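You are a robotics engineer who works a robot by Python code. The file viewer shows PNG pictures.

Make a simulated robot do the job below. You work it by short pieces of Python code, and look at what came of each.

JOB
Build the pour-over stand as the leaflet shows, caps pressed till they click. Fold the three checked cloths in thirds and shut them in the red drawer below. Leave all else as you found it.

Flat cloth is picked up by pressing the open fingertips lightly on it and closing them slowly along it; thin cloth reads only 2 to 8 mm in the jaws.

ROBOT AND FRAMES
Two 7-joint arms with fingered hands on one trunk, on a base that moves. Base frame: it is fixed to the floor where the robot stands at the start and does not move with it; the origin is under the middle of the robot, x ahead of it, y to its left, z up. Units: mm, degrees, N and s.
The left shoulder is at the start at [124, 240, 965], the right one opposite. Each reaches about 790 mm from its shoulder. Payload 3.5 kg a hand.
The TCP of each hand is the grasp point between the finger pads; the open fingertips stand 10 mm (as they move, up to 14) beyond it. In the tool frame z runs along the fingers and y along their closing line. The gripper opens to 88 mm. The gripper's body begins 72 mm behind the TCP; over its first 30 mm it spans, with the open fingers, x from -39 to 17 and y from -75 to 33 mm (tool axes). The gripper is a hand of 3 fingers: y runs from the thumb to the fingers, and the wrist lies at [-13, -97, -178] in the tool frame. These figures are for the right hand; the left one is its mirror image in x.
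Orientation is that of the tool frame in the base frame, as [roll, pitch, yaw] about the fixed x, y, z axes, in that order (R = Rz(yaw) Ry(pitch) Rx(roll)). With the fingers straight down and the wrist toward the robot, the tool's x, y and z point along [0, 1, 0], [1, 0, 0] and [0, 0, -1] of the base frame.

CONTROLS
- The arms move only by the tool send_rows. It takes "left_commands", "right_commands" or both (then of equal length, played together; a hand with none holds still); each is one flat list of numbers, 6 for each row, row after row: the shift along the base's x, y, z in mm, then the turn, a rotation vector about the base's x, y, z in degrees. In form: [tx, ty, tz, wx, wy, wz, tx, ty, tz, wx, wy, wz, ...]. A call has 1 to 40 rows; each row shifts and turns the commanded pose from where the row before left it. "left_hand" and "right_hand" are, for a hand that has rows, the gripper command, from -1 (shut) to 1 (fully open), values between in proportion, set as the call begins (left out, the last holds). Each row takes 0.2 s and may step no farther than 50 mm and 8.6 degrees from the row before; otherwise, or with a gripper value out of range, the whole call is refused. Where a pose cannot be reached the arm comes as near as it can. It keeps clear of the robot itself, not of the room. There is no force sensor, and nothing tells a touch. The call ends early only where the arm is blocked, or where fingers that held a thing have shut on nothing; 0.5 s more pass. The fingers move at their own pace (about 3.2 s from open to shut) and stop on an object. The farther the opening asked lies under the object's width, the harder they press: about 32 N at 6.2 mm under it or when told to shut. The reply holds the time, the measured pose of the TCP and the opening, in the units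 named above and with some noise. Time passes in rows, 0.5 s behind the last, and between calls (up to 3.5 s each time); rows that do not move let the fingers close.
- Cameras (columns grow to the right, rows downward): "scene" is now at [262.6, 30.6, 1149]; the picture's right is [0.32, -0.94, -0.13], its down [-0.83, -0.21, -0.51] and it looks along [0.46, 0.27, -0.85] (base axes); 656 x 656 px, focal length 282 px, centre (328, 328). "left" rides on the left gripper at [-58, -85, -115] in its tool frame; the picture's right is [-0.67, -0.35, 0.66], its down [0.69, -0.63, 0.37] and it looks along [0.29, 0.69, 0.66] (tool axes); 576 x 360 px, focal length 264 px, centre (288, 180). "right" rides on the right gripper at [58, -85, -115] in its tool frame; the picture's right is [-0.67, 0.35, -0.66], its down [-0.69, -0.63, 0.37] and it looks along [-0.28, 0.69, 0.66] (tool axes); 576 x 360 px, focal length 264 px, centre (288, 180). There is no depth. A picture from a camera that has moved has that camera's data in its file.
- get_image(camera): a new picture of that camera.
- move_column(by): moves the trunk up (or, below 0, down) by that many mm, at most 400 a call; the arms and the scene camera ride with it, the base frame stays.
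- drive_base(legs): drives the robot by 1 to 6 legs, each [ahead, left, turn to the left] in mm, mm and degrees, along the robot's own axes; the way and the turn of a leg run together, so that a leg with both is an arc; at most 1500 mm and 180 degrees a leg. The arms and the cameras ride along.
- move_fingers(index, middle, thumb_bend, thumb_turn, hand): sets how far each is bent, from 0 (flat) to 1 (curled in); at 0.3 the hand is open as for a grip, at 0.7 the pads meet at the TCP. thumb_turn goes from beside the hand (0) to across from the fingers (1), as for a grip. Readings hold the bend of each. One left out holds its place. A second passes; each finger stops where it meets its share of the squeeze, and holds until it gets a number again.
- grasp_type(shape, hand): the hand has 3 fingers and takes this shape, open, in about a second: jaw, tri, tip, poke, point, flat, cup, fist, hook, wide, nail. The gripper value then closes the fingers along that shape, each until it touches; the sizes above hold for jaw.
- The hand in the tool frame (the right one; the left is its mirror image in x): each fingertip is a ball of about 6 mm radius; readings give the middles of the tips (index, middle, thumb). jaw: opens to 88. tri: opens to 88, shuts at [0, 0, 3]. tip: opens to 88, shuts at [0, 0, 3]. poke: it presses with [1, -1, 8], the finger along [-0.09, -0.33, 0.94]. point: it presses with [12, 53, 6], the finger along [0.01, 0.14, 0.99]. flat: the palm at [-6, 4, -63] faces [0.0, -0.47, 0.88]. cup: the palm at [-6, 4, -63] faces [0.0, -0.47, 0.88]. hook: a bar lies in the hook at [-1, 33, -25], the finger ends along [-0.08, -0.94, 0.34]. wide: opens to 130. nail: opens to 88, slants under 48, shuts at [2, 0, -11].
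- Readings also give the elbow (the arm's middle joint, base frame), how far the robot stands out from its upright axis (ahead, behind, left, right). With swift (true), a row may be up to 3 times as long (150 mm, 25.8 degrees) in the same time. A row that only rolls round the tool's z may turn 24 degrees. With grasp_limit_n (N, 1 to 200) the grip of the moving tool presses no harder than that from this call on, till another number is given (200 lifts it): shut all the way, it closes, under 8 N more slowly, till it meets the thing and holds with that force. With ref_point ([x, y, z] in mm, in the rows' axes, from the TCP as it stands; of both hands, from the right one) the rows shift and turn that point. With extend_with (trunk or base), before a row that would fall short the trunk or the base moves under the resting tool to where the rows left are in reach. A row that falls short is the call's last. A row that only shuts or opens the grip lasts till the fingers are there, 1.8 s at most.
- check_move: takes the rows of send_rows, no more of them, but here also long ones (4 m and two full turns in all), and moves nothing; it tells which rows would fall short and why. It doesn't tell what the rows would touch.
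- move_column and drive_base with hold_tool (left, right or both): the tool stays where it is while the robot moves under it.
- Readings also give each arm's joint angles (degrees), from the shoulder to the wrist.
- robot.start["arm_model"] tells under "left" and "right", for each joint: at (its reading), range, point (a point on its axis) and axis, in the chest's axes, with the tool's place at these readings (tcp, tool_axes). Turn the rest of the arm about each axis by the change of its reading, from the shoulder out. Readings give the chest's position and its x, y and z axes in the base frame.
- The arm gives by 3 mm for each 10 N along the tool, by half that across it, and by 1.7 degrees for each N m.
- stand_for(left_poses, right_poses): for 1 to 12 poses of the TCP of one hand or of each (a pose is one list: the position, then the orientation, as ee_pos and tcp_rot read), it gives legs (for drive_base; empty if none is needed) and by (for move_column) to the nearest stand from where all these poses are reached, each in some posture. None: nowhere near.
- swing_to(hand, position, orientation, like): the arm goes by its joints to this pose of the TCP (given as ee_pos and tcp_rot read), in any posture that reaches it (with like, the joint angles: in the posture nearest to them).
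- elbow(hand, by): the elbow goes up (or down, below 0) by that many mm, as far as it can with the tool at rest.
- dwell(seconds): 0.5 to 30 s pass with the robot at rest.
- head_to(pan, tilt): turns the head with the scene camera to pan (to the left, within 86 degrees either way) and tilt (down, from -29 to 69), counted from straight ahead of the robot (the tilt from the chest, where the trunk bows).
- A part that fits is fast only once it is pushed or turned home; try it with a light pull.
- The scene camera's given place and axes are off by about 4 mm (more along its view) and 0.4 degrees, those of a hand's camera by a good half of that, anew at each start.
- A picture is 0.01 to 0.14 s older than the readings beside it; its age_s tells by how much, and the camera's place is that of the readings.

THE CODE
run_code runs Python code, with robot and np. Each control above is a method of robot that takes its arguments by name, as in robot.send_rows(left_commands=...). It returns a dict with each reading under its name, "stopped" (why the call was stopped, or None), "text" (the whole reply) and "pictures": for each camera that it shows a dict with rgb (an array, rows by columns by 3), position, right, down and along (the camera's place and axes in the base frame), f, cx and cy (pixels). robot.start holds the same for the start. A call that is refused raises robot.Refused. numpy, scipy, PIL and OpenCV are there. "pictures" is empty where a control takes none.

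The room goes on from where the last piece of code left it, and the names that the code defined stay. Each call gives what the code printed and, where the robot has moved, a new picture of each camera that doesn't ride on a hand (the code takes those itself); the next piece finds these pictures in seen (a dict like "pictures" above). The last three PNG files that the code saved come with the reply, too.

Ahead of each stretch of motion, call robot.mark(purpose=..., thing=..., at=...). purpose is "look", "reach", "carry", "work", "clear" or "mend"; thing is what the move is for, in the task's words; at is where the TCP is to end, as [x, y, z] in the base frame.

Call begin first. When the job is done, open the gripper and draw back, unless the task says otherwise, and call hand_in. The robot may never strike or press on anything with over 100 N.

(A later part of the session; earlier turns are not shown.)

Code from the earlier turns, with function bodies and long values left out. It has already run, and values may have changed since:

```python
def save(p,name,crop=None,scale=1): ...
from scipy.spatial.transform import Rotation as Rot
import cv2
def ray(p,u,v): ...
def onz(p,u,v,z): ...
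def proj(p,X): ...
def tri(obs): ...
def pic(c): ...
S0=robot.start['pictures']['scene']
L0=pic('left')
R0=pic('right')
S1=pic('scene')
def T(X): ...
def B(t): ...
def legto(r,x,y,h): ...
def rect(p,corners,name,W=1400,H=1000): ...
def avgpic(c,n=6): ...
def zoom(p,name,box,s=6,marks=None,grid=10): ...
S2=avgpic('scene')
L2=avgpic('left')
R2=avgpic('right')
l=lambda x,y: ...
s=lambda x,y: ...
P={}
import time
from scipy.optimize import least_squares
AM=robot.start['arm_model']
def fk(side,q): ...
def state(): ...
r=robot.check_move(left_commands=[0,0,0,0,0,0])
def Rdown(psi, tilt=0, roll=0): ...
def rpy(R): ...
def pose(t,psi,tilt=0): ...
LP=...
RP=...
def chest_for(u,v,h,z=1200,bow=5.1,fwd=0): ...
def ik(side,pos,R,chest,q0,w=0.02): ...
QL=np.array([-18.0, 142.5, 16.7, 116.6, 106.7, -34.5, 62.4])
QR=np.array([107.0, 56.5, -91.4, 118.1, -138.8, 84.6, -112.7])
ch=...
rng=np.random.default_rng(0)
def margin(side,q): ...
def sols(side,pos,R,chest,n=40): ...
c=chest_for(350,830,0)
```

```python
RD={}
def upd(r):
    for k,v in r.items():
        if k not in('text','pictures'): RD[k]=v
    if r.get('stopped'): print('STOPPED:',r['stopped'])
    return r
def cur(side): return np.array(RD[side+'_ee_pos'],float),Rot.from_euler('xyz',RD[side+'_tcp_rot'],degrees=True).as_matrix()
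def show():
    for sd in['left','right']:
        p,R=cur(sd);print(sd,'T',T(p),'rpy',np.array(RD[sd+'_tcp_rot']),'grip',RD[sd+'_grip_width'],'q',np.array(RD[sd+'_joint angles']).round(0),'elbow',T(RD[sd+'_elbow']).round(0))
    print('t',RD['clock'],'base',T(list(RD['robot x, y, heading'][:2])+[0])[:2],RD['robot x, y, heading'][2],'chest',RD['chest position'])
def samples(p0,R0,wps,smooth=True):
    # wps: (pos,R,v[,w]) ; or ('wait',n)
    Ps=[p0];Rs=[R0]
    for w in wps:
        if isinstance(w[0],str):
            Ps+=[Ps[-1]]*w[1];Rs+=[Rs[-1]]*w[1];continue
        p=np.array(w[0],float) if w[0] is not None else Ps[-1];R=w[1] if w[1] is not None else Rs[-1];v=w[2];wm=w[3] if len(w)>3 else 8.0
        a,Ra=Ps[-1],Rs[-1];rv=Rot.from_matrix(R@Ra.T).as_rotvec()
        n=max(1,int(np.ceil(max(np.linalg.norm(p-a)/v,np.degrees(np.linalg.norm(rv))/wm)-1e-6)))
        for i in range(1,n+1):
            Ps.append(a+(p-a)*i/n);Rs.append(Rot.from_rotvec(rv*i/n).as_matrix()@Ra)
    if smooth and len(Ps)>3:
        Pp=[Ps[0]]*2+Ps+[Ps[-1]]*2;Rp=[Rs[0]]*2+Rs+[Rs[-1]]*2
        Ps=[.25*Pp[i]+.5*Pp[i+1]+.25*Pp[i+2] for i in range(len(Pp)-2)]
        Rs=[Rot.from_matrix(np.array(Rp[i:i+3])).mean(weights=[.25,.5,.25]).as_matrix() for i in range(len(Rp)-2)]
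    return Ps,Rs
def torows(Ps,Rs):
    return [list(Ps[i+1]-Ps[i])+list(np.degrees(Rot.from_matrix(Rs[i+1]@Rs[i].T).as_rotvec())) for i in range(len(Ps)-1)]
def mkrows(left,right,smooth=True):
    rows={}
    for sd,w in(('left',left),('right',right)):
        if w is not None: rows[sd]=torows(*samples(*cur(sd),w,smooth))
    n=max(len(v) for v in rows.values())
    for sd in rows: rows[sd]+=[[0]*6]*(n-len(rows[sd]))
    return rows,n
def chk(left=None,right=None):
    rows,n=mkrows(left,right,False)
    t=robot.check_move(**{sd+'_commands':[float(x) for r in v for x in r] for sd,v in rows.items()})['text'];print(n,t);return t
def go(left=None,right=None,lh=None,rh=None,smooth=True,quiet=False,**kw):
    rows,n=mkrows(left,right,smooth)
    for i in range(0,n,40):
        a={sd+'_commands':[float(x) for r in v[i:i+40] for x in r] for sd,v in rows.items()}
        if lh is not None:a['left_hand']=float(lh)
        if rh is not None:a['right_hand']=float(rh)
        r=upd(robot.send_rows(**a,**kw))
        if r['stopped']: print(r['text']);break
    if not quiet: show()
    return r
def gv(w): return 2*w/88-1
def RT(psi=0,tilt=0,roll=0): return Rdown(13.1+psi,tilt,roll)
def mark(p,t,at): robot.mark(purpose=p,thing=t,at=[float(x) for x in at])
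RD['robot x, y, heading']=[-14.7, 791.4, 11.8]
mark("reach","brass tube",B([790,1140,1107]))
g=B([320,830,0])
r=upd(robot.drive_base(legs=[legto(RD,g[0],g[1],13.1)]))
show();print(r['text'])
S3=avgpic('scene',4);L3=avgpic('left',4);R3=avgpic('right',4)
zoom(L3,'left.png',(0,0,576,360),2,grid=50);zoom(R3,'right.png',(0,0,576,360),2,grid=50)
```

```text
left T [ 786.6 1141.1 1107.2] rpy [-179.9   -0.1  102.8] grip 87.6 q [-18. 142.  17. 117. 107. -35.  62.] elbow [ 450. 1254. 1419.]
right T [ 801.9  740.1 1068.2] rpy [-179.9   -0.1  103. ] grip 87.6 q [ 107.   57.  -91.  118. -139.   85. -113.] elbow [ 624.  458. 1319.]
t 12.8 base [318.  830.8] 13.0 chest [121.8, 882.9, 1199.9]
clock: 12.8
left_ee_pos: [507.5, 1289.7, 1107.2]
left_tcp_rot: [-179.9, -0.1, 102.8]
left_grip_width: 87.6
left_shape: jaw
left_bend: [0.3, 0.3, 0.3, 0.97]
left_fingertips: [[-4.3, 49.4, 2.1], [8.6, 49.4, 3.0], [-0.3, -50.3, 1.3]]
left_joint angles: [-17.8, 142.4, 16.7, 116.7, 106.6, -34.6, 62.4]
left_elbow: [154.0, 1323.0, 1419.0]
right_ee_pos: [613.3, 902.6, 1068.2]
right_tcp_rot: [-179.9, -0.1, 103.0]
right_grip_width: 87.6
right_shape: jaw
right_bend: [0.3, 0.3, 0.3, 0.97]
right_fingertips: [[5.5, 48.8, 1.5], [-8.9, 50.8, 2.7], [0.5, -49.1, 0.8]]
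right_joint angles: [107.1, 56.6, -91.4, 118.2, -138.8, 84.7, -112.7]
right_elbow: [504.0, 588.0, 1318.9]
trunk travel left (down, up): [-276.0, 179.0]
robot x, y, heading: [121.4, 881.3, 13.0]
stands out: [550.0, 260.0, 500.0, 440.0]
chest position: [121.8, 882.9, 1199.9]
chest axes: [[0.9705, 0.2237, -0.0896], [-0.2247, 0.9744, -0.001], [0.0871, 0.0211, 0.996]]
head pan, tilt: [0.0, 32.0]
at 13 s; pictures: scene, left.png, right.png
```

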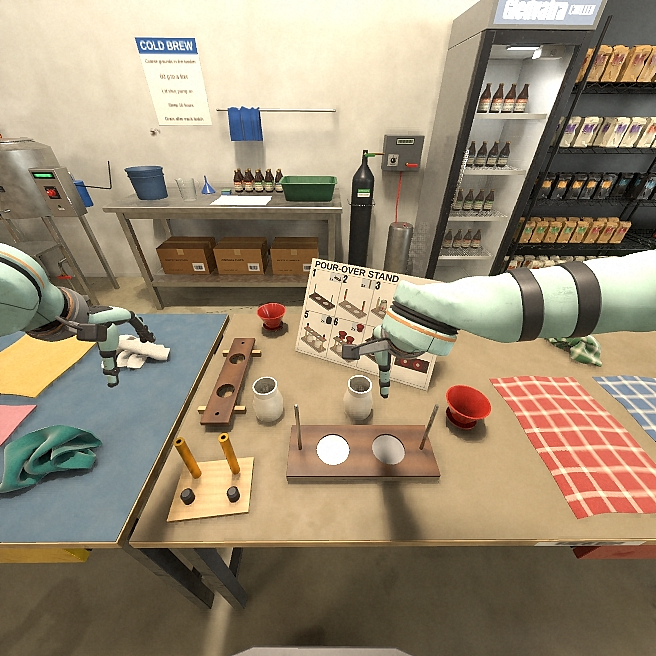

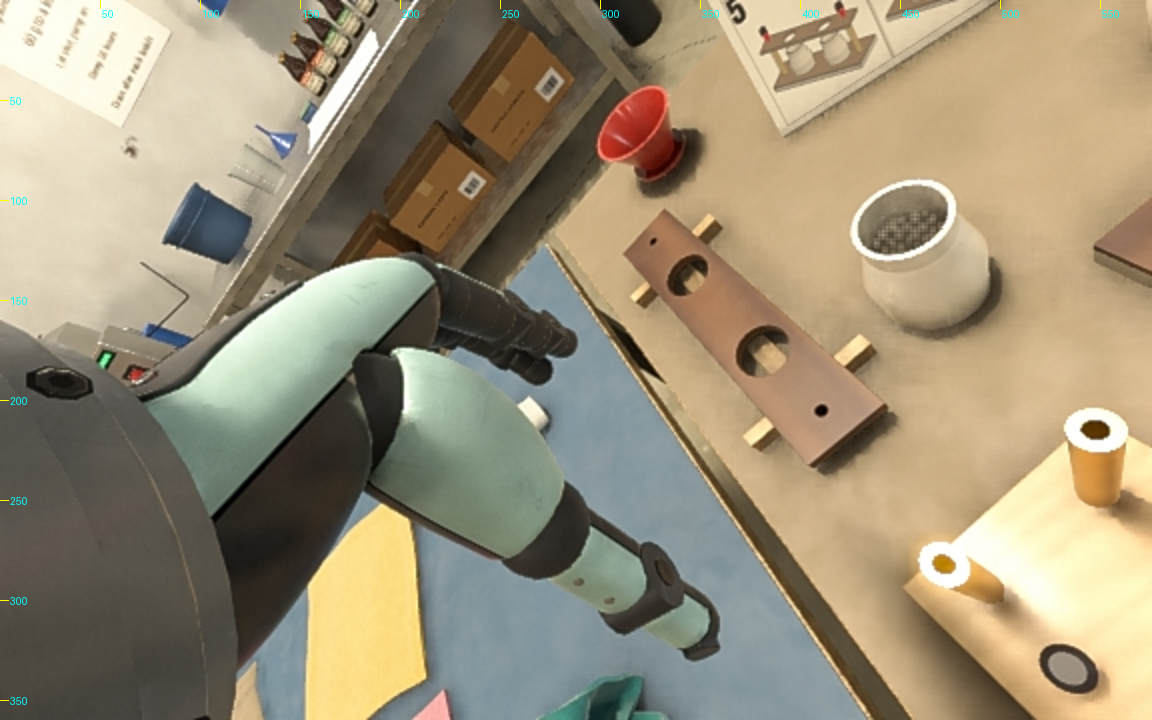

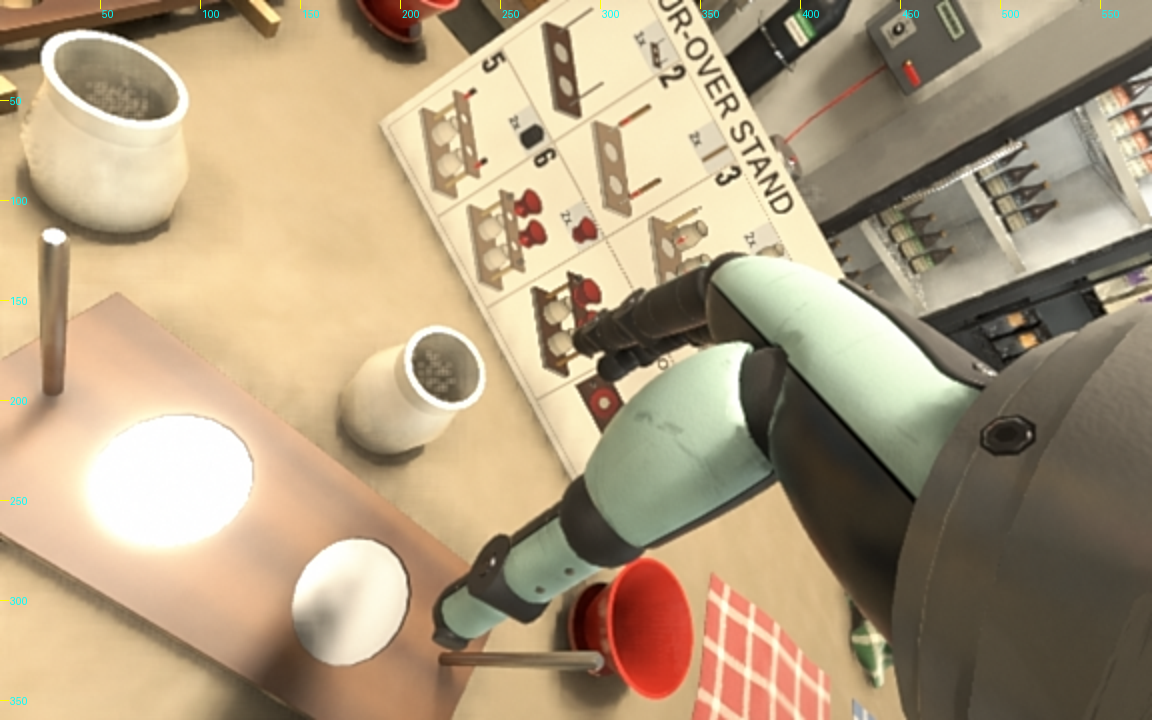

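```python
zoom(L3,'left.png',(290,30,576,360),4)
zoom(R3,'right.png',(0,0,360,360),4)
zoom(S3,'s.png',(160,295,500,530),5)
```

```text
at 13 s; pictures: left.png, right.png, s.png
```

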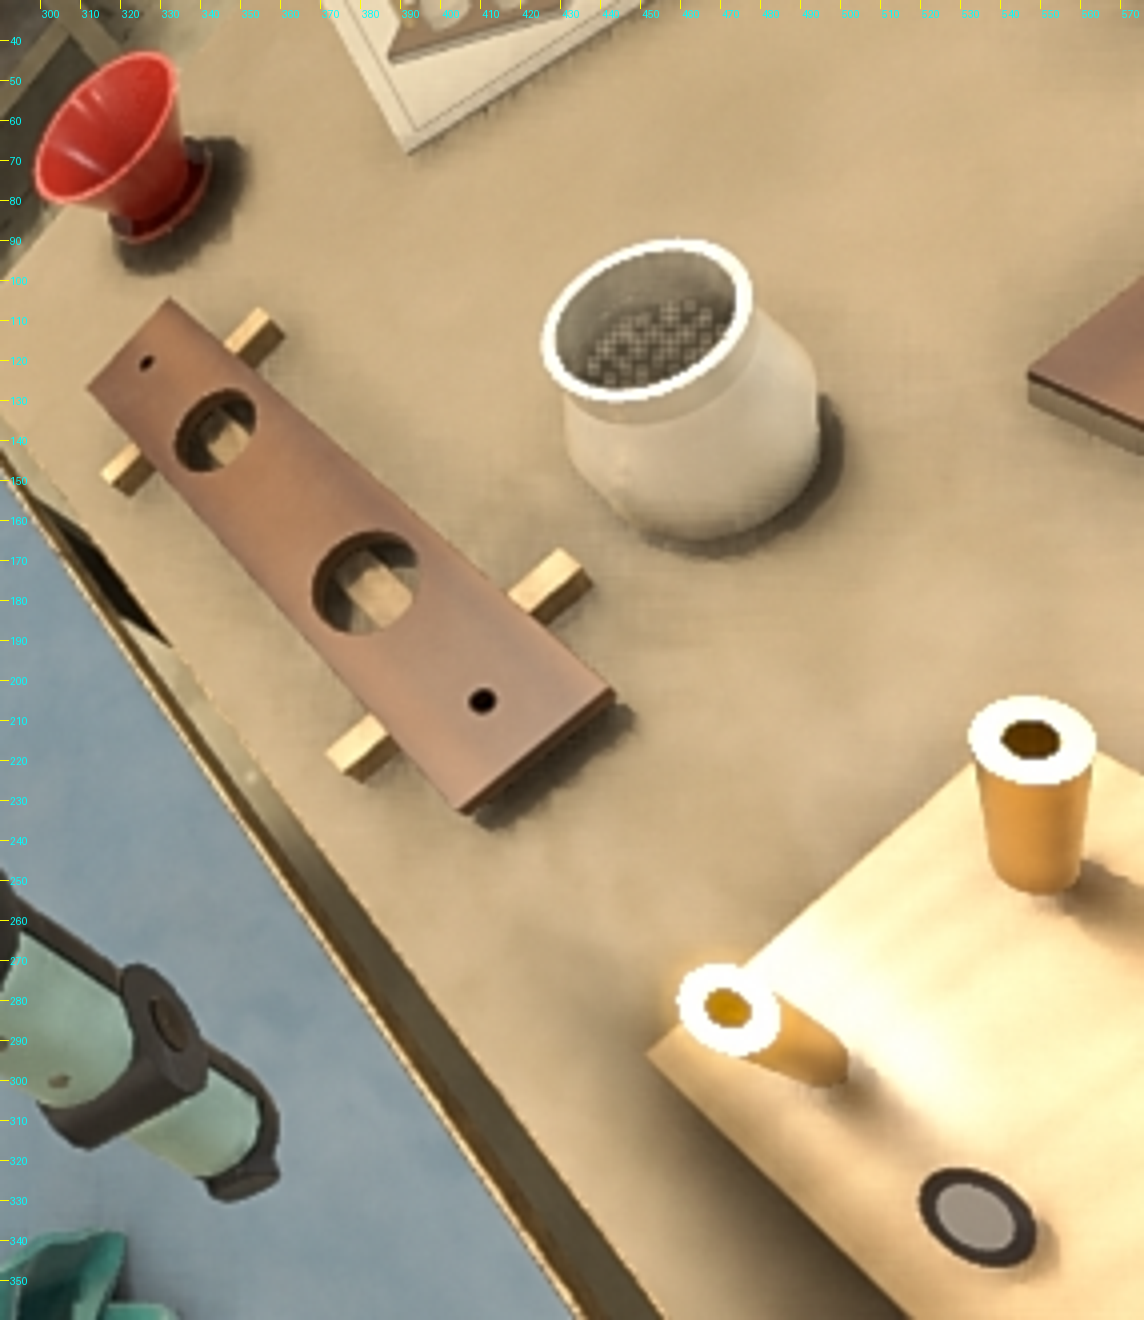

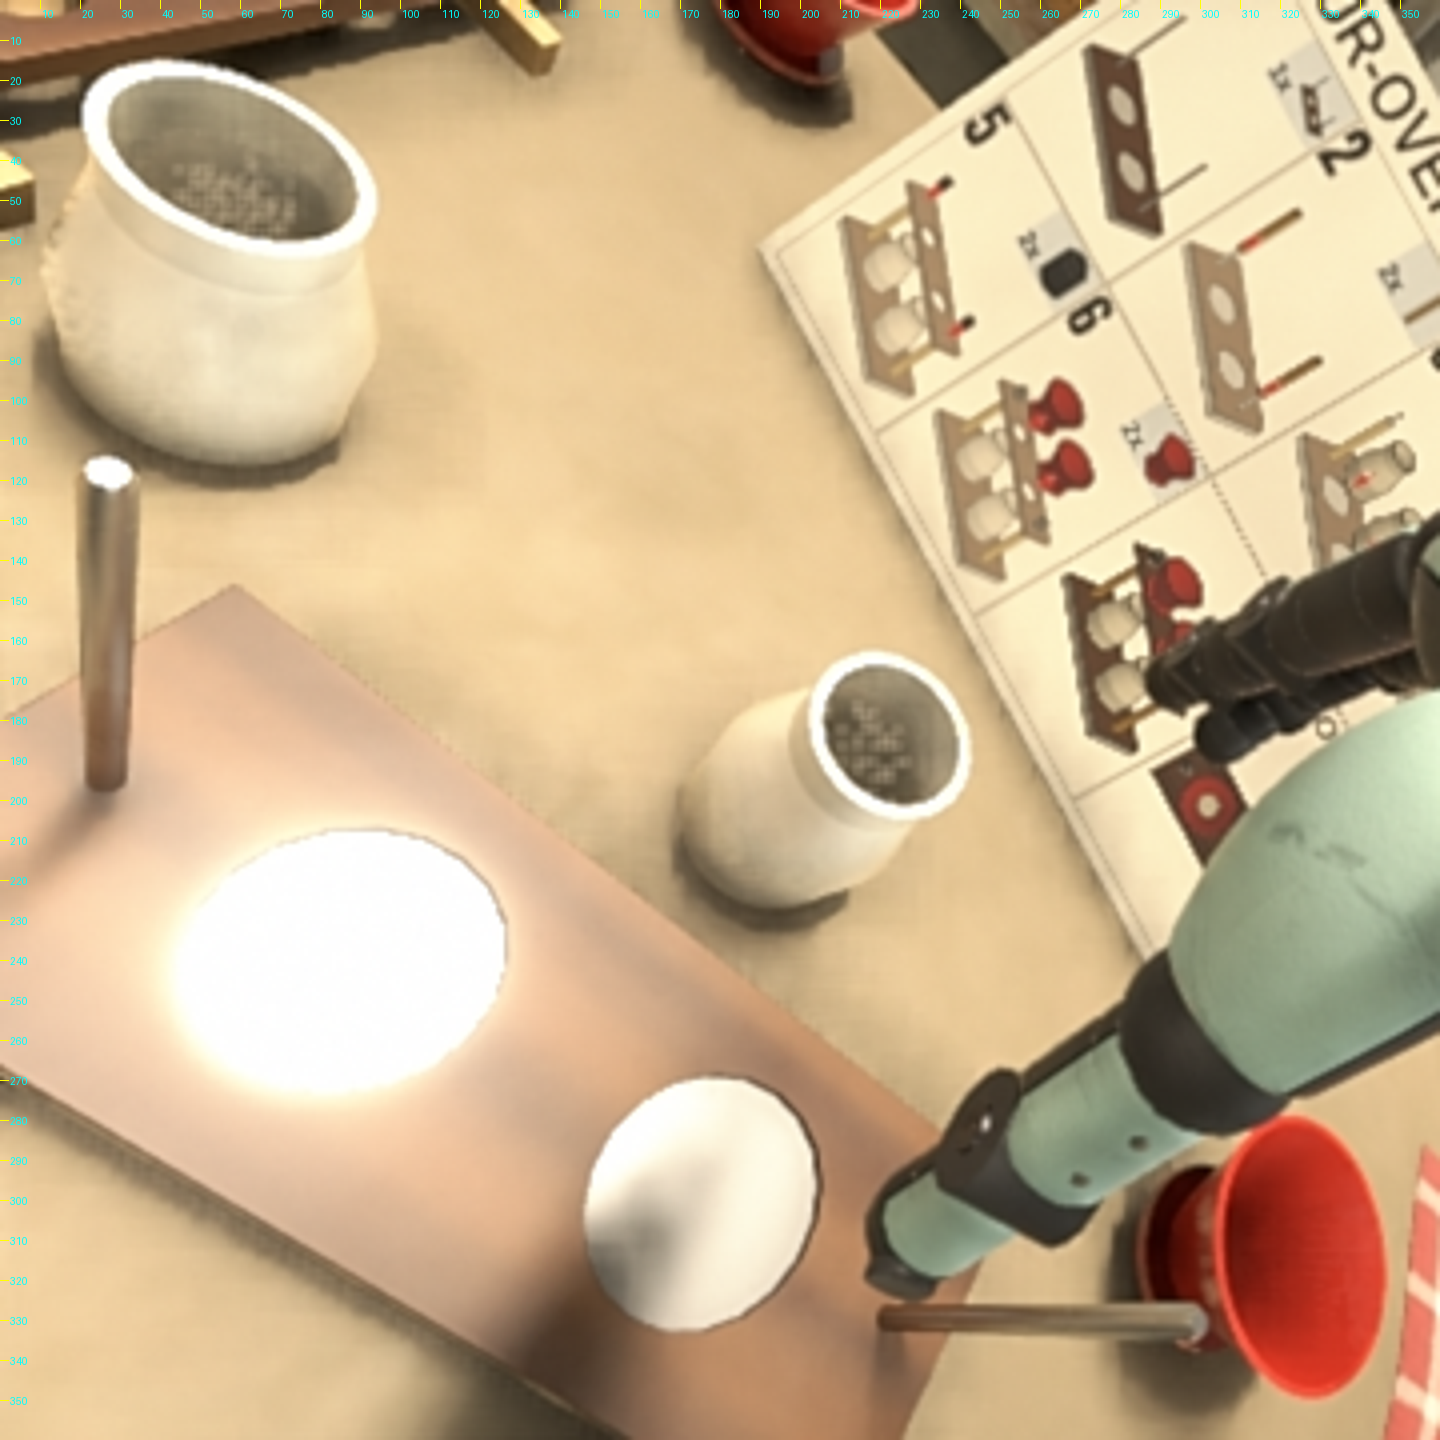

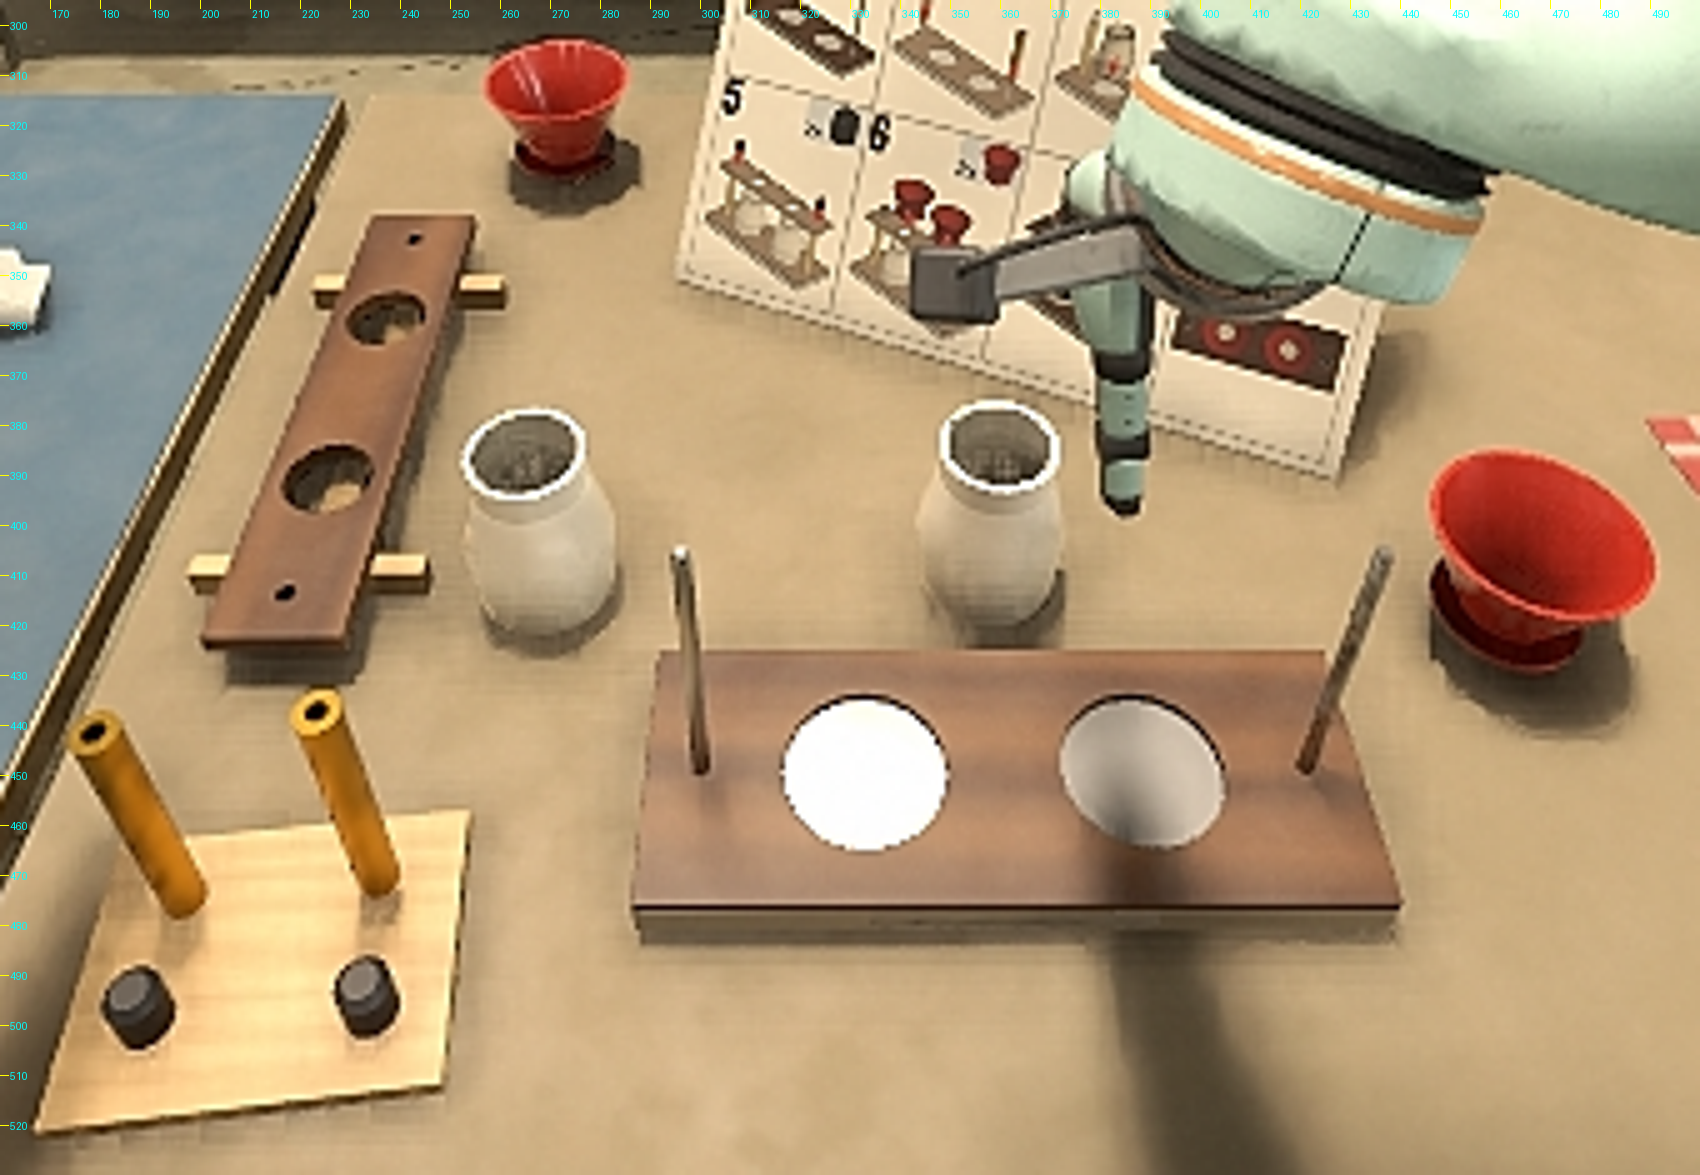

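```python
VIEWS={'S0':(S0,'scene',0),'L0':(L0,'left',0),'R0':(R0,'right',0),'S1':(S1,'scene',0),'S2':(S2,'scene',1),'L2':(L2,'left',1),'R2':(R2,'right',1),'S3':(S3,'scene',2),'L3':(L3,'left',2),'R3':(R3,'right',2)}
OBS=[]
def addobs(view,org,sc,d,sig=0.4):
    for k,(x,y) in d.items(): OBS.append((view,k,org[0]+x/sc,org[1]+y/sc,sig*(2 if k.startswith(('jug','big','drip')) else 1)))
addobs('L2',(250,30),5,dict(tubeA=(421,912),tubeB=(622,678),capA=(690,1116),capB=(921,903),holeN=(400,736),holeF=(153,433),bNL=(378,835),bNR=(498,712),bFL=(101,459),bFR=(178,369),jug1=(491,368),rodLtop=(873,83),rodLbot=(1024,428),baseFL=(828,408),baseNL=(1130,588),t1=(511,1039),t2=(806,709),t3=(1126,917),t4=(745,1297),leafBL=(405,214),bigN=(318,634),bigF=(206,498),drip2=(116,195)))
addobs('S2',(160,300),8,dict(tubeA=(131,648),tubeB=(424,622),capA=(185,1008),capB=(490,992),holeN=(388,560),holeF=(570,133),bNL=(273,620),bFL=(513,105),bFR=(655,105),jug1=(709,358),rodLtop=(901,420),rodLbot=(949,753),baseFL=(897,625),baseNL=(850,905),t1=(163,865),t2=(634,818),t3=(598,1110),t4=(60,1178),leafBL=(943,187),bigN=(447,425),bigF=(528,232)))
addobs('S2',(255,320),7,dict(jug2=(521,159),baseNR=(964,634)));addobs('S2',(230,270),14,dict(drip2=(372,280)))
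addobs('R2',(20,0),4,dict(rodLbot=(298,340),baseFL=(366,225),baseNL=(53,357),baseNR=(853,988),rodRbot=(880,839),jug2=(874,372),leafBL=(732,48)))
addobs('L3',(290,30),4,dict(tubeA=(728,1008),tubeB=(1031,739),capA=(977,1217),holeN=(482,701),holeF=(146,362),bNL=(461,809),bNR=(612,690),bFL=(86,386),bFR=(168,298),jug1=(647,320),baseFL=(1027,373),t1=(647,1054),leafBL=(409,153),bigN=(366,582),bigF=(216,430),drip2=(107,127)))
addobs('R3',(0,0),4,dict(rodLtop=(107,472),rodLbot=(106,778),baseFL=(233,583),jug1=(229,158),jug2=(889,735),leafBL=(756,246),rodRtop=(1198,1322),rodRbot=(888,1318),drip1=(1300,1257)))
addobs('S3',(160,295),5,dict(tubeA=(94,733),tubeB=(317,711),capA=(129,988),capB=(363,976),holeN=(285,593),holeF=(414,239),bNL=(201,636),bNR=(345,637),bFL=(371,216),bFR=(475,216),jug1=(523,453),jug2=(999,446),rodLtop=(681,552),rodLbot=(701,768),rodRtop=(1384,553),rodRbot=(1305,768),baseFL=(658,651),baseNL=(633,903),baseNR=(1402,903),t2=(470,811),t3=(441,1083),t4=(35,1131),leafBL=(675,280),bigN=(328,479),bigF=(386,318),drip2=(557,77),drip1=(1541,535)))
# automatic matches
sift=cv2.SIFT_create(contrastThreshold=0.02)
FE={}
def feats(n):
    if n not in FE:
        g=cv2.cvtColor(np.clip(np.array(VIEWS[n][0]['rgb']),0,255).astype(np.uint8),cv2.COLOR_RGB2GRAY);g=cv2.resize(g,None,fx=2,fy=2,interpolation=cv2.INTER_CUBIC)
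        k,d=sift.detectAndCompute(g,None);FE[n]=(np.array([(np.array(a.pt)+0.5-0.25)/2 for a in k]),d)
    return FE[n]
def match(a,b,thr=4):
    ka,da=feats(a);kb,db=feats(b);ms=cv2.BFMatcher().knnMatch(da,db,k=2);out=[]
    for m,n in ms:
        if m.distance<0.7*n.distance:
            pa,pb=VIEWS[a][0],VIEWS[b][0]
            X,e=tri([(pa,*ka[m.queryIdx]),(pb,*kb[m.trainIdx])])
            if np.abs(e).max()<thr and 250<(X-pa['position'])@pa['along']<6000 and (X-pb['position'])@pb['along']>200: out.append((ka[m.queryIdx],kb[m.trainIdx],X))
    return out
MT={}
import itertools
for a,b in itertools.combinations(VIEWS,2):
    if np.linalg.norm(np.array(VIEWS[a][0]['position'])-VIEWS[b][0]['position'])<100: continue
    m=match(a,b)
    if len(m)>=6: MT[(a,b)]=m;print(a,b,len(m))
```

```text
S0 L0 25
S0 R0 11
S0 S2 6
S0 S3 8
L0 R0 13
L0 S1 20
L0 S2 11
L0 S3 8
L0 R3 12
S1 S2 17
S1 L2 18
S1 S3 23
S1 L3 13
S2 L2 72
S2 R2 129
S2 S3 890
S2 L3 62
S2 R3 96
L2 R2 36
L2 S3 71
L2 L3 415
L2 R3 25
R2 S3 58
R2 L3 18
R2 R3 267
S3 L3 60
S3 R3 116
L3 R3 9
at 13 s; pictures: none, as the robot has not moved
```

```python
CAMS=['scene','left','right']
CAL={c:np.zeros(6) for c in CAMS}
def corr(p,c,e=None,extra=None):
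    e=CAL[c] if e is None else e
    M=np.array([p['right'],p['down'],p['along']],float).T
    u_,s_,vt=np.linalg.svd(M);M=u_@vt
    pos=np.array(p['position'],float)+M@e[:3];M2=M@Rot.from_rotvec(np.radians(e[3:])).as_matrix()
    if extra is not None:
        pos=pos+extra[:3];M2=Rot.from_rotvec(np.radians(extra[3:])).as_matrix()@M2
    q=dict(p);q['position']=pos;q['right'],q['down'],q['along']=M2.T;return q
def rays(p,uv):
    uv=np.atleast_2d(uv);d=np.array(p['along'])[None]+np.outer((uv[:,0]-p['cx'])/p['f'],p['right'])+np.outer((uv[:,1]-p['cy'])/p['f'],p['down']);return d/np.linalg.norm(d,axis=1)[:,None]
def BA(verbose=True,vs_t=0.5,vs_r=0.06):
    names=sorted({o[1] for o in OBS if sum(1 for q in OBS if q[1]==o[1])>1});vn=list(VIEWS)
    X0=[tri([(VIEWS[v][0],u,w) for v,k,u,w,s in OBS if k==n])[0] for n in names]
    ob=[o for o in OBS if o[1] in names]
    byv={v:(np.array([names.index(o[1]) for o in ob if o[0]==v],int),np.array([o[2:4] for o in ob if o[0]==v]),np.array([o[4] for o in ob if o[0]==v])) for v in vn}
    MA={k:(np.array([a[0] for a in m]),np.array([a[1] for a in m])) for k,m in MT.items()}
    def unpack(x):
        cal={c:x[6*i:6*i+6] for i,c in enumerate(CAMS)};ex=x[18:18+6*len(vn)].reshape(-1,6);X=x[18+6*len(vn):].reshape(-1,3)
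        return cal,ex,X,{v:corr(VIEWS[v][0],VIEWS[v][1],cal[VIEWS[v][1]],ex[i]) for i,v in enumerate(vn)}
    def f(x):
        cal,ex,X,C=unpack(x);res=[]
        for v in vn:
            idx,uv,sg=byv[v]
            if len(idx): res.append(((proj(C[v],X[idx])-uv)/sg[:,None]).ravel())
        for (a,b),(ua,ub) in MA.items():
            da,db=rays(C[a],ua),rays(C[b],ub);t=C[b]['position']-C[a]['position'];t/=np.linalg.norm(t)
            na,nb=np.cross(t,da),np.cross(t,db)
            res.append((na*db).sum(1)/np.sqrt((na**2).sum(1)+(nb**2).sum(1))*270/0.5)
        for c in CAMS: res.append(cal[c]/(np.array([3,3,5,.3,.3,.3])*(1 if c=='scene' else .6)))
        res.append((ex/np.array([vs_t]*3+[vs_r]*3)).ravel())
        return np.concatenate(res)
    x0=np.r_[np.concatenate([CAL[c] for c in CAMS]),np.zeros(6*len(vn)),np.array(X0).ravel()]
    s=least_squares(f,x0,loss='soft_l1',f_scale=1.5,x_scale='jac',max_nfev=40)
    cal,ex,X,C=unpack(s.x)
    for c in CAMS: CAL[c]=cal[c].copy()
    for n,a in zip(names,X):P[n]=a
    if verbose:
        for c in CAMS: print(c,np.round(CAL[c],2).tolist())
        for i,v in enumerate(vn):
            idx,uv,sg=byv[v];print(v,np.round(ex[i],2).tolist(),'rms',np.round(np.sqrt(np.mean((proj(C[v],X[idx])-uv)**2)),2) if len(idx) else '')
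        for n in names: print(n,T(P[n]))
    return C
t0=time.time();C=BA();print(time.time()-t0)
```

```text
scene [-0.4, -0.85, 8.46, 0.35, 0.01, -0.1]
left [-2.42, 2.09, 1.39, 0.14, 0.18, 0.05]
right [0.56, 0.89, -5.43, -0.08, 0.05, 0.14]
S0 [0.06, 0.22, 0.05, 0.08, -0.03, -0.06] rms 
L0 [-0.19, 0.21, -0.15, -0.06, 0.01, 0.04] rms 
R0 [0.54, -0.2, 0.29, 0.01, 0.26, -0.0] rms 
S1 [-0.13, -0.19, -0.07, 0.01, -0.1, 0.06] rms 
S2 [-0.16, -0.88, -0.3, 0.02, 0.01, 0.01] rms 0.3
L2 [1.09, -1.42, 2.11, 0.43, 0.17, 0.0] rms 0.28
R2 [-0.7, 0.52, 0.17, -0.05, -0.04, 0.01] rms 0.23
S3 [0.4, 0.63, 0.22, -0.1, 0.07, -0.07] rms 0.25
L3 [-0.58, 1.52, -0.78, -0.06, -0.14, -0.07] rms 0.27
R3 [-0.03, -0.45, -0.43, 0.09, -0.05, -0.03] rms 0.21
bFL [1175.3 1135.2  836.6]
bFR [1180.3 1070.6  832.3]
bNL [ 859.3 1133.3  833.5]
bNR [ 860.3 1067.7  832.2]
baseFL [859.2 917.5 823.8]
baseNL [740.5 916.2 824.4]
baseNR [740.7 598.7 824.5]
bigF [1077.3 1101.7  837.2]
bigN [ 955.6 1101.3  835.6]
capA [ 702.1 1103.9  836.9]
capB [ 708.7 1017.   831.2]
drip1 [887.9 497.1 873.7]
drip2 [1273.  1025.8  877.5]
holeF [1152.2 1102.7  836.3]
holeN [ 884.8 1101.7  834.4]
jug1 [914.8 982.3 900.8]
jug2 [921.6 753.8 899. ]
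leafBL [1147.1  937.4  807.9]
rodLbot [800.3 892.2 824.2]
rodLtop [799.6 891.5 976.4]
rodRbot [801.  621.6 823.6]
rodRtop [800.7 622.2 975.6]
t1 [ 771.4 1142.6  811.9]
t2 [788.5 995.7 809.8]
t3 [679.7 983.5 810.3]
t4 [ 662.9 1130.6  811.9]
tubeA [ 749.  1106.3  936.5]
tubeB [ 758.2 1027.1  935.3]
5.841486930847168
at 13 s; pictures: none, as the robot has not moved
```

```python
np.set_printoptions(precision=4)
for i in range(4):
    p=pic('left');print(p['position'],p['along'],p['right'],p['age_s'],np.array(p['rgb']).mean())
for n,p in [('L0',L0),('L2',L2),('L3',L3),('R0',R0),('R2',R2),('R3',R3)]: print(n,T(p['position']),T(p['along']),T(p['right']))
np.set_printoptions(precision=1)
print(robot.get_image(camera='left')['text'])
print(robot.get_image(camera='left')['taken'])
# residual structure
for k in [('L2','L3'),('S2','S3'),('R2','R3')]:
    a,b=k;ua=np.array([m[0] for m in MT[k]]);ub=np.array([m[1] for m in MT[k]]);X=np.array([m[2] for m in MT[k]])
    print(k,len(ua),'near-identical px',(np.linalg.norm(ua-ub,axis=1)<1).sum())
```

```text
[ 437.1 1214.2 1222.6] [ 0.613   0.434  -0.6602] [-0.1912 -0.7293 -0.657 ] 0.02 134.5559397505144
[ 437.1 1214.2 1222.6] [ 0.613   0.434  -0.6602] [-0.1912 -0.7293 -0.657 ] 0.02 150.0700038580247
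[ 437.1 1214.2 1222.6] [ 0.613   0.434  -0.6602] [-0.1912 -0.7293 -0.657 ] 0.02 142.6511879501029
[ 437.1 1214.2 1222.6] [ 0.613   0.434  -0.6602] [-0.1912 -0.7293 -0.657 ] 0.02 149.93853041409466
L0 [ 428.5838  159.4094 1022.7   ] [ 0.7422  0.1189 -0.6596] [-0.4911 -0.5732 -0.6559]
L2 [ 550.2775 1018.9973 1222.8   ] [ 0.7023  0.2672 -0.6598] [-0.3671 -0.6582 -0.6573]
L3 [ 700.9249 1083.5323 1222.6   ] [ 0.6954  0.2838 -0.6602] [-0.3515 -0.667  -0.657 ]
R0 [ 381.2888 -121.481   983.9   ] [ 0.6113 -0.4356 -0.6607] [ 0.1884 -0.7307  0.6561]
R2 [ 560.4257  733.4665 1183.9   ] [ 0.6867 -0.3019 -0.6613] [ 0.331  -0.6801  0.6542]
R3 [ 717.8346  798.3789 1183.6   ] [ 0.6934 -0.2852 -0.6617] [ 0.3484 -0.6712  0.6543]
taken

('L2', 'L3') 415 near-identical px 110
('S2', 'S3') 890 near-identical px 68
('R2', 'R3') 267 near-identical px 0
at 13 s; pictures: none, as the robot has not moved
```

```python
for k in list(MT):
    if VIEWS[k[0]][1]==VIEWS[k[1]][1]:
        MT[k]=[m for m in MT[k] if np.linalg.norm(m[0]-m[1])>1.5]
    if len(MT[k])>150:
        idx=rng.choice(len(MT[k]),150,replace=False);MT[k]=[MT[k][i] for i in idx]
C=BA(vs_t=0.4,vs_r=0.07)
```

```text
scene [0.28, -0.52, 8.49, 0.34, -0.05, -0.19]
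left [-2.58, 1.85, 0.83, -0.01, 0.06, 0.09]
right [0.65, 1.27, -4.61, -0.01, -0.01, 0.06]
S0 [0.06, 0.17, 0.06, 0.13, -0.03, -0.07] rms 
L0 [-0.18, 0.09, -0.21, -0.11, 0.03, 0.04] rms 
R0 [0.4, -0.15, 0.25, 0.01, 0.26, -0.01] rms 
S1 [-0.04, -0.09, -0.01, -0.0, -0.08, 0.07] rms 
S2 [-0.17, -0.05, -0.09, -0.02, 0.02, -0.02] rms 0.27
L2 [0.12, -0.07, 0.25, 0.11, 0.02, -0.03] rms 0.22
R2 [-0.7, 0.4, 0.13, -0.07, -0.06, 0.01] rms 0.25
S3 [0.25, -0.05, -0.02, -0.04, 0.03, -0.02] rms 0.26
L3 [0.03, 0.13, -0.01, 0.0, -0.02, -0.02] rms 0.18
R3 [0.05, -0.36, -0.38, 0.1, -0.05, -0.01] rms 0.23
bFL [1177.9 1136.9  833.7]
bFR [1182.2 1071.9  830. ]
bNL [ 859.8 1134.2  831. ]
bNR [ 860.5 1068.2  830.2]
baseFL [859.3 917.5 822.8]
baseNL [740.7 916.2 822.7]
baseNR [741.5 598.1 823.2]
bigF [1079.  1102.9  834.7]
bigN [ 956.6 1102.2  833.1]
capA [ 701.3 1103.9  835.9]
capB [ 708.7 1017.2  829. ]
drip1 [889.3 496.5 872.3]
drip2 [1274.3 1027.1  875.9]
holeF [1154.2 1104.1  833.8]
holeN [ 885.4 1102.5  832.1]
jug1 [914.9 982.6 899.9]
jug2 [922.4 753.8 897.7]
leafBL [1148.   938.2  806.3]
rodLbot [800.6 892.3 822.6]
rodLtop [800.2 891.8 974.7]
rodRbot [801.9 621.1 822.3]
rodRtop [801.7 621.5 974.3]
t1 [ 770.9 1143.2  810.1]
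t2 [788.7 995.9 807.8]
t3 [679.7 983.5 808.1]
t4 [ 662.2 1130.6  810.5]
tubeA [ 748.6 1106.4  935.2]
tubeB [ 757.8 1026.9  934.8]
at 13 s; pictures: none, as the robot has not moved
```

```python
def chestnow(): return np.array(RD['chest position']),np.array(RD['chest axes']).T
c=chestnow();q0=np.array(RD['left_joint angles'])
tgt=B([748,1104.5,1020]);Rt=RT(-20)
for like in [(60,75,-60,135,80,-90,100),(90,80,-95,135,70,-70,105)]:
    q1,e,pts=ik('left',tgt,Rt,c,np.array(like,float));print(q1,e,T(pts[3]))
    for s in np.linspace(0,1,7):
        a,b,pts=fk('left',q0+(q1-q0)*s);print('  ',T(c[1]@a+c[0]),T(c[1]@pts[3]+c[0]))
q=q1
for t,ps in [([748,1104,921],-20),([748,1104,1100],-20),([800,892,1100],-35),([800,892,935],-35),([915,982,890],-35),([800,817,910],-35)]:
    q,e,pts=ik('left',B(t),RT(ps),c,q);print(t,q,round(e,1),T(pts[3]))
q=np.array(RD['right_joint angles'])
for t,ps in [([800,690,1060],50),([758,1027,1000],50),([758,1027,921],50),([758,1027,1100],50),([802,621,1100],35),([802,621,935],35),([922,754,890],20),([800,697,910],20)]:
    q,e,pts=ik('right',B(t),RT(ps),c,q);print(t,q,round(e,1),T(pts[3]))
```

```text
[ 54.7  92.8 -52.4 130.   84.4 -59.9  58.3] 0.01848387183588565 [ 464.7 1354.7 1240.3]
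   [ 782.3 1140.1 1110.1] [ 449.4 1253.6 1417.7]
   [ 768.3 1192.9 1119. ] [ 412.9 1287.  1400.8]
   [ 754.2 1220.9 1108.6] [ 390.3 1316.8 1370.9]
   [ 746.1 1222.5 1085.7] [ 384.6 1340.6 1333.4]
   [ 744.9 1199.6 1059. ] [ 396.8 1355.9 1295.1]
   [ 747.1 1157.6 1035.9] [ 424.9 1361.  1262.3]
   [ 748.  1104.5 1020. ] [ 464.7 1354.7 1240.3]
[ 90.2  96.  -93.9 130.7  78.9 -48.3  60.6] 0.019100605416347824 [ 470.2 1343.1 1290.4]
   [ 782.3 1140.1 1110.1] [ 449.4 1253.6 1417.7]
   [ 767.7 1211.1 1127.9] [ 401.2 1286.5 1404.7]
   [ 752.1 1245.4 1116.2] [ 373.2 1317.1 1373.4]
   [ 746.3 1241.  1087.1] [ 370.2 1341.  1335.2]
   [ 748.8 1204.9 1056.1] [ 390.9 1354.5 1302.4]
   [ 751.2 1152.8 1033.1] [ 428.  1355.3 1285.5]
   [ 748.  1104.5 1020. ] [ 470.2 1343.1 1290.4]
[748, 1104, 921] [ 73.1  87.4 -93.1 126.2  52.7 -41.9  73.4] 0.0 [ 501.4 1340.4 1241.5]
[748, 1104, 1100] [ 93.4  99.5 -81.2 129.3 100.7 -60.4  53.6] 0.0 [ 452.3 1344.5 1304.2]
[800, 892, 1100] [102.4  59.8 -82.4 112.9  96.2 -65.1  65.8] 0.0 [ 619.1 1222.5 1304.7]
[800, 892, 935] [ 81.3  51.6 -85.9 110.6  65.8 -57.5  73. ] 0.0 [ 637.4 1217.7 1195.8]
[915, 982, 890] [ 73.2  49.6 -80.2  79.2  85.3 -42.   27.4] 0.0 [ 631.  1220.1 1157.4]
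[800, 817, 910] [ 74.2  36.1 -77.5 101.5  63.1 -68.3  75.1] 0.0 [ 654.3 1156.7 1134.8]
[800, 690, 1060] [ 118.8   69.5 -116.7  114.7  -90.5   30.4 -171. ] 8.4 [ 570.8  412.7 1356.1]
[758, 1027, 1000] [ 118.7   10.8 -106.1   82.  -107.1   37.4 -130.6] 0.0 [ 645.8  697.5 1311.7]
[758, 1027, 921] [ 109.8    5.3 -109.8   77.6 -119.5   34.4 -121.6] 0.0 [ 654.1  709.2 1255.3]
[758, 1027, 1100] [ 123.1   17.3  -95.1   81.7  -98.9   50.2 -146.9] 0.0 [ 638.4  674.5 1349.1]
[802, 621, 1100] [ 122.6   81.2 -116.3  115.3  -91.1   41.4 -171. ] 0.5 [ 522.2  373.6 1358.5]
[802, 621, 935] [  92.    73.4 -107.9  113.2 -126.9   29.5 -143.3] 0.0 [ 570.3  371.5 1265.7]
[922, 754, 890] [  89.6   37.4 -102.4   76.9 -129.    40.4 -129.4] 0.0 [ 667.5  519.6 1204. ]
[800, 697, 910] [  87.2   59.  -101.1  114.9 -154.5   54.2 -113.6] 0.0 [ 619.8  419.5 1228.5]
at 13 s; pictures: none, as the robot has not moved
```

```python
mark("reach","left brass tube",B([748,1105,921]))
r=upd(robot.swing_to(hand='left',position=[float(x) for x in B([748,1104.5,1005])],orientation=[float(x) for x in rpy(RT(-20))],like=[58,90,-58,131,82,-60,60]))
show()
L4=avgpic('left',4)
def cp(p,c): return corr(p,c)
zoom(L4,'left.png',(120,100,440,360),4,marks=[proj(cp(L4,'left'),P[k]) for k in ['tubeA','tubeB','capA','capB','holeN','bNL','bNR','t1','t2','jug1']])
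```

```text
left T [ 748.6 1104.3 1004.1] rpy [-179.9   -0.1   83.1] grip 87.6 q [ 56.  93. -56. 131.  81. -58.  60.] elbow [ 466. 1354. 1239.]
right T [ 801.2  739.8 1068.5] rpy [-179.9   -0.1  103. ] grip 87.6 q [ 108.   57.  -91.  118. -138.   85. -113.] elbow [ 624.  457. 1317.]
t 15.7 base [317.8 830.8] 13.0 chest [121.7, 882.6, 1196.1]
at 16 s; pictures: scene, left.png
```

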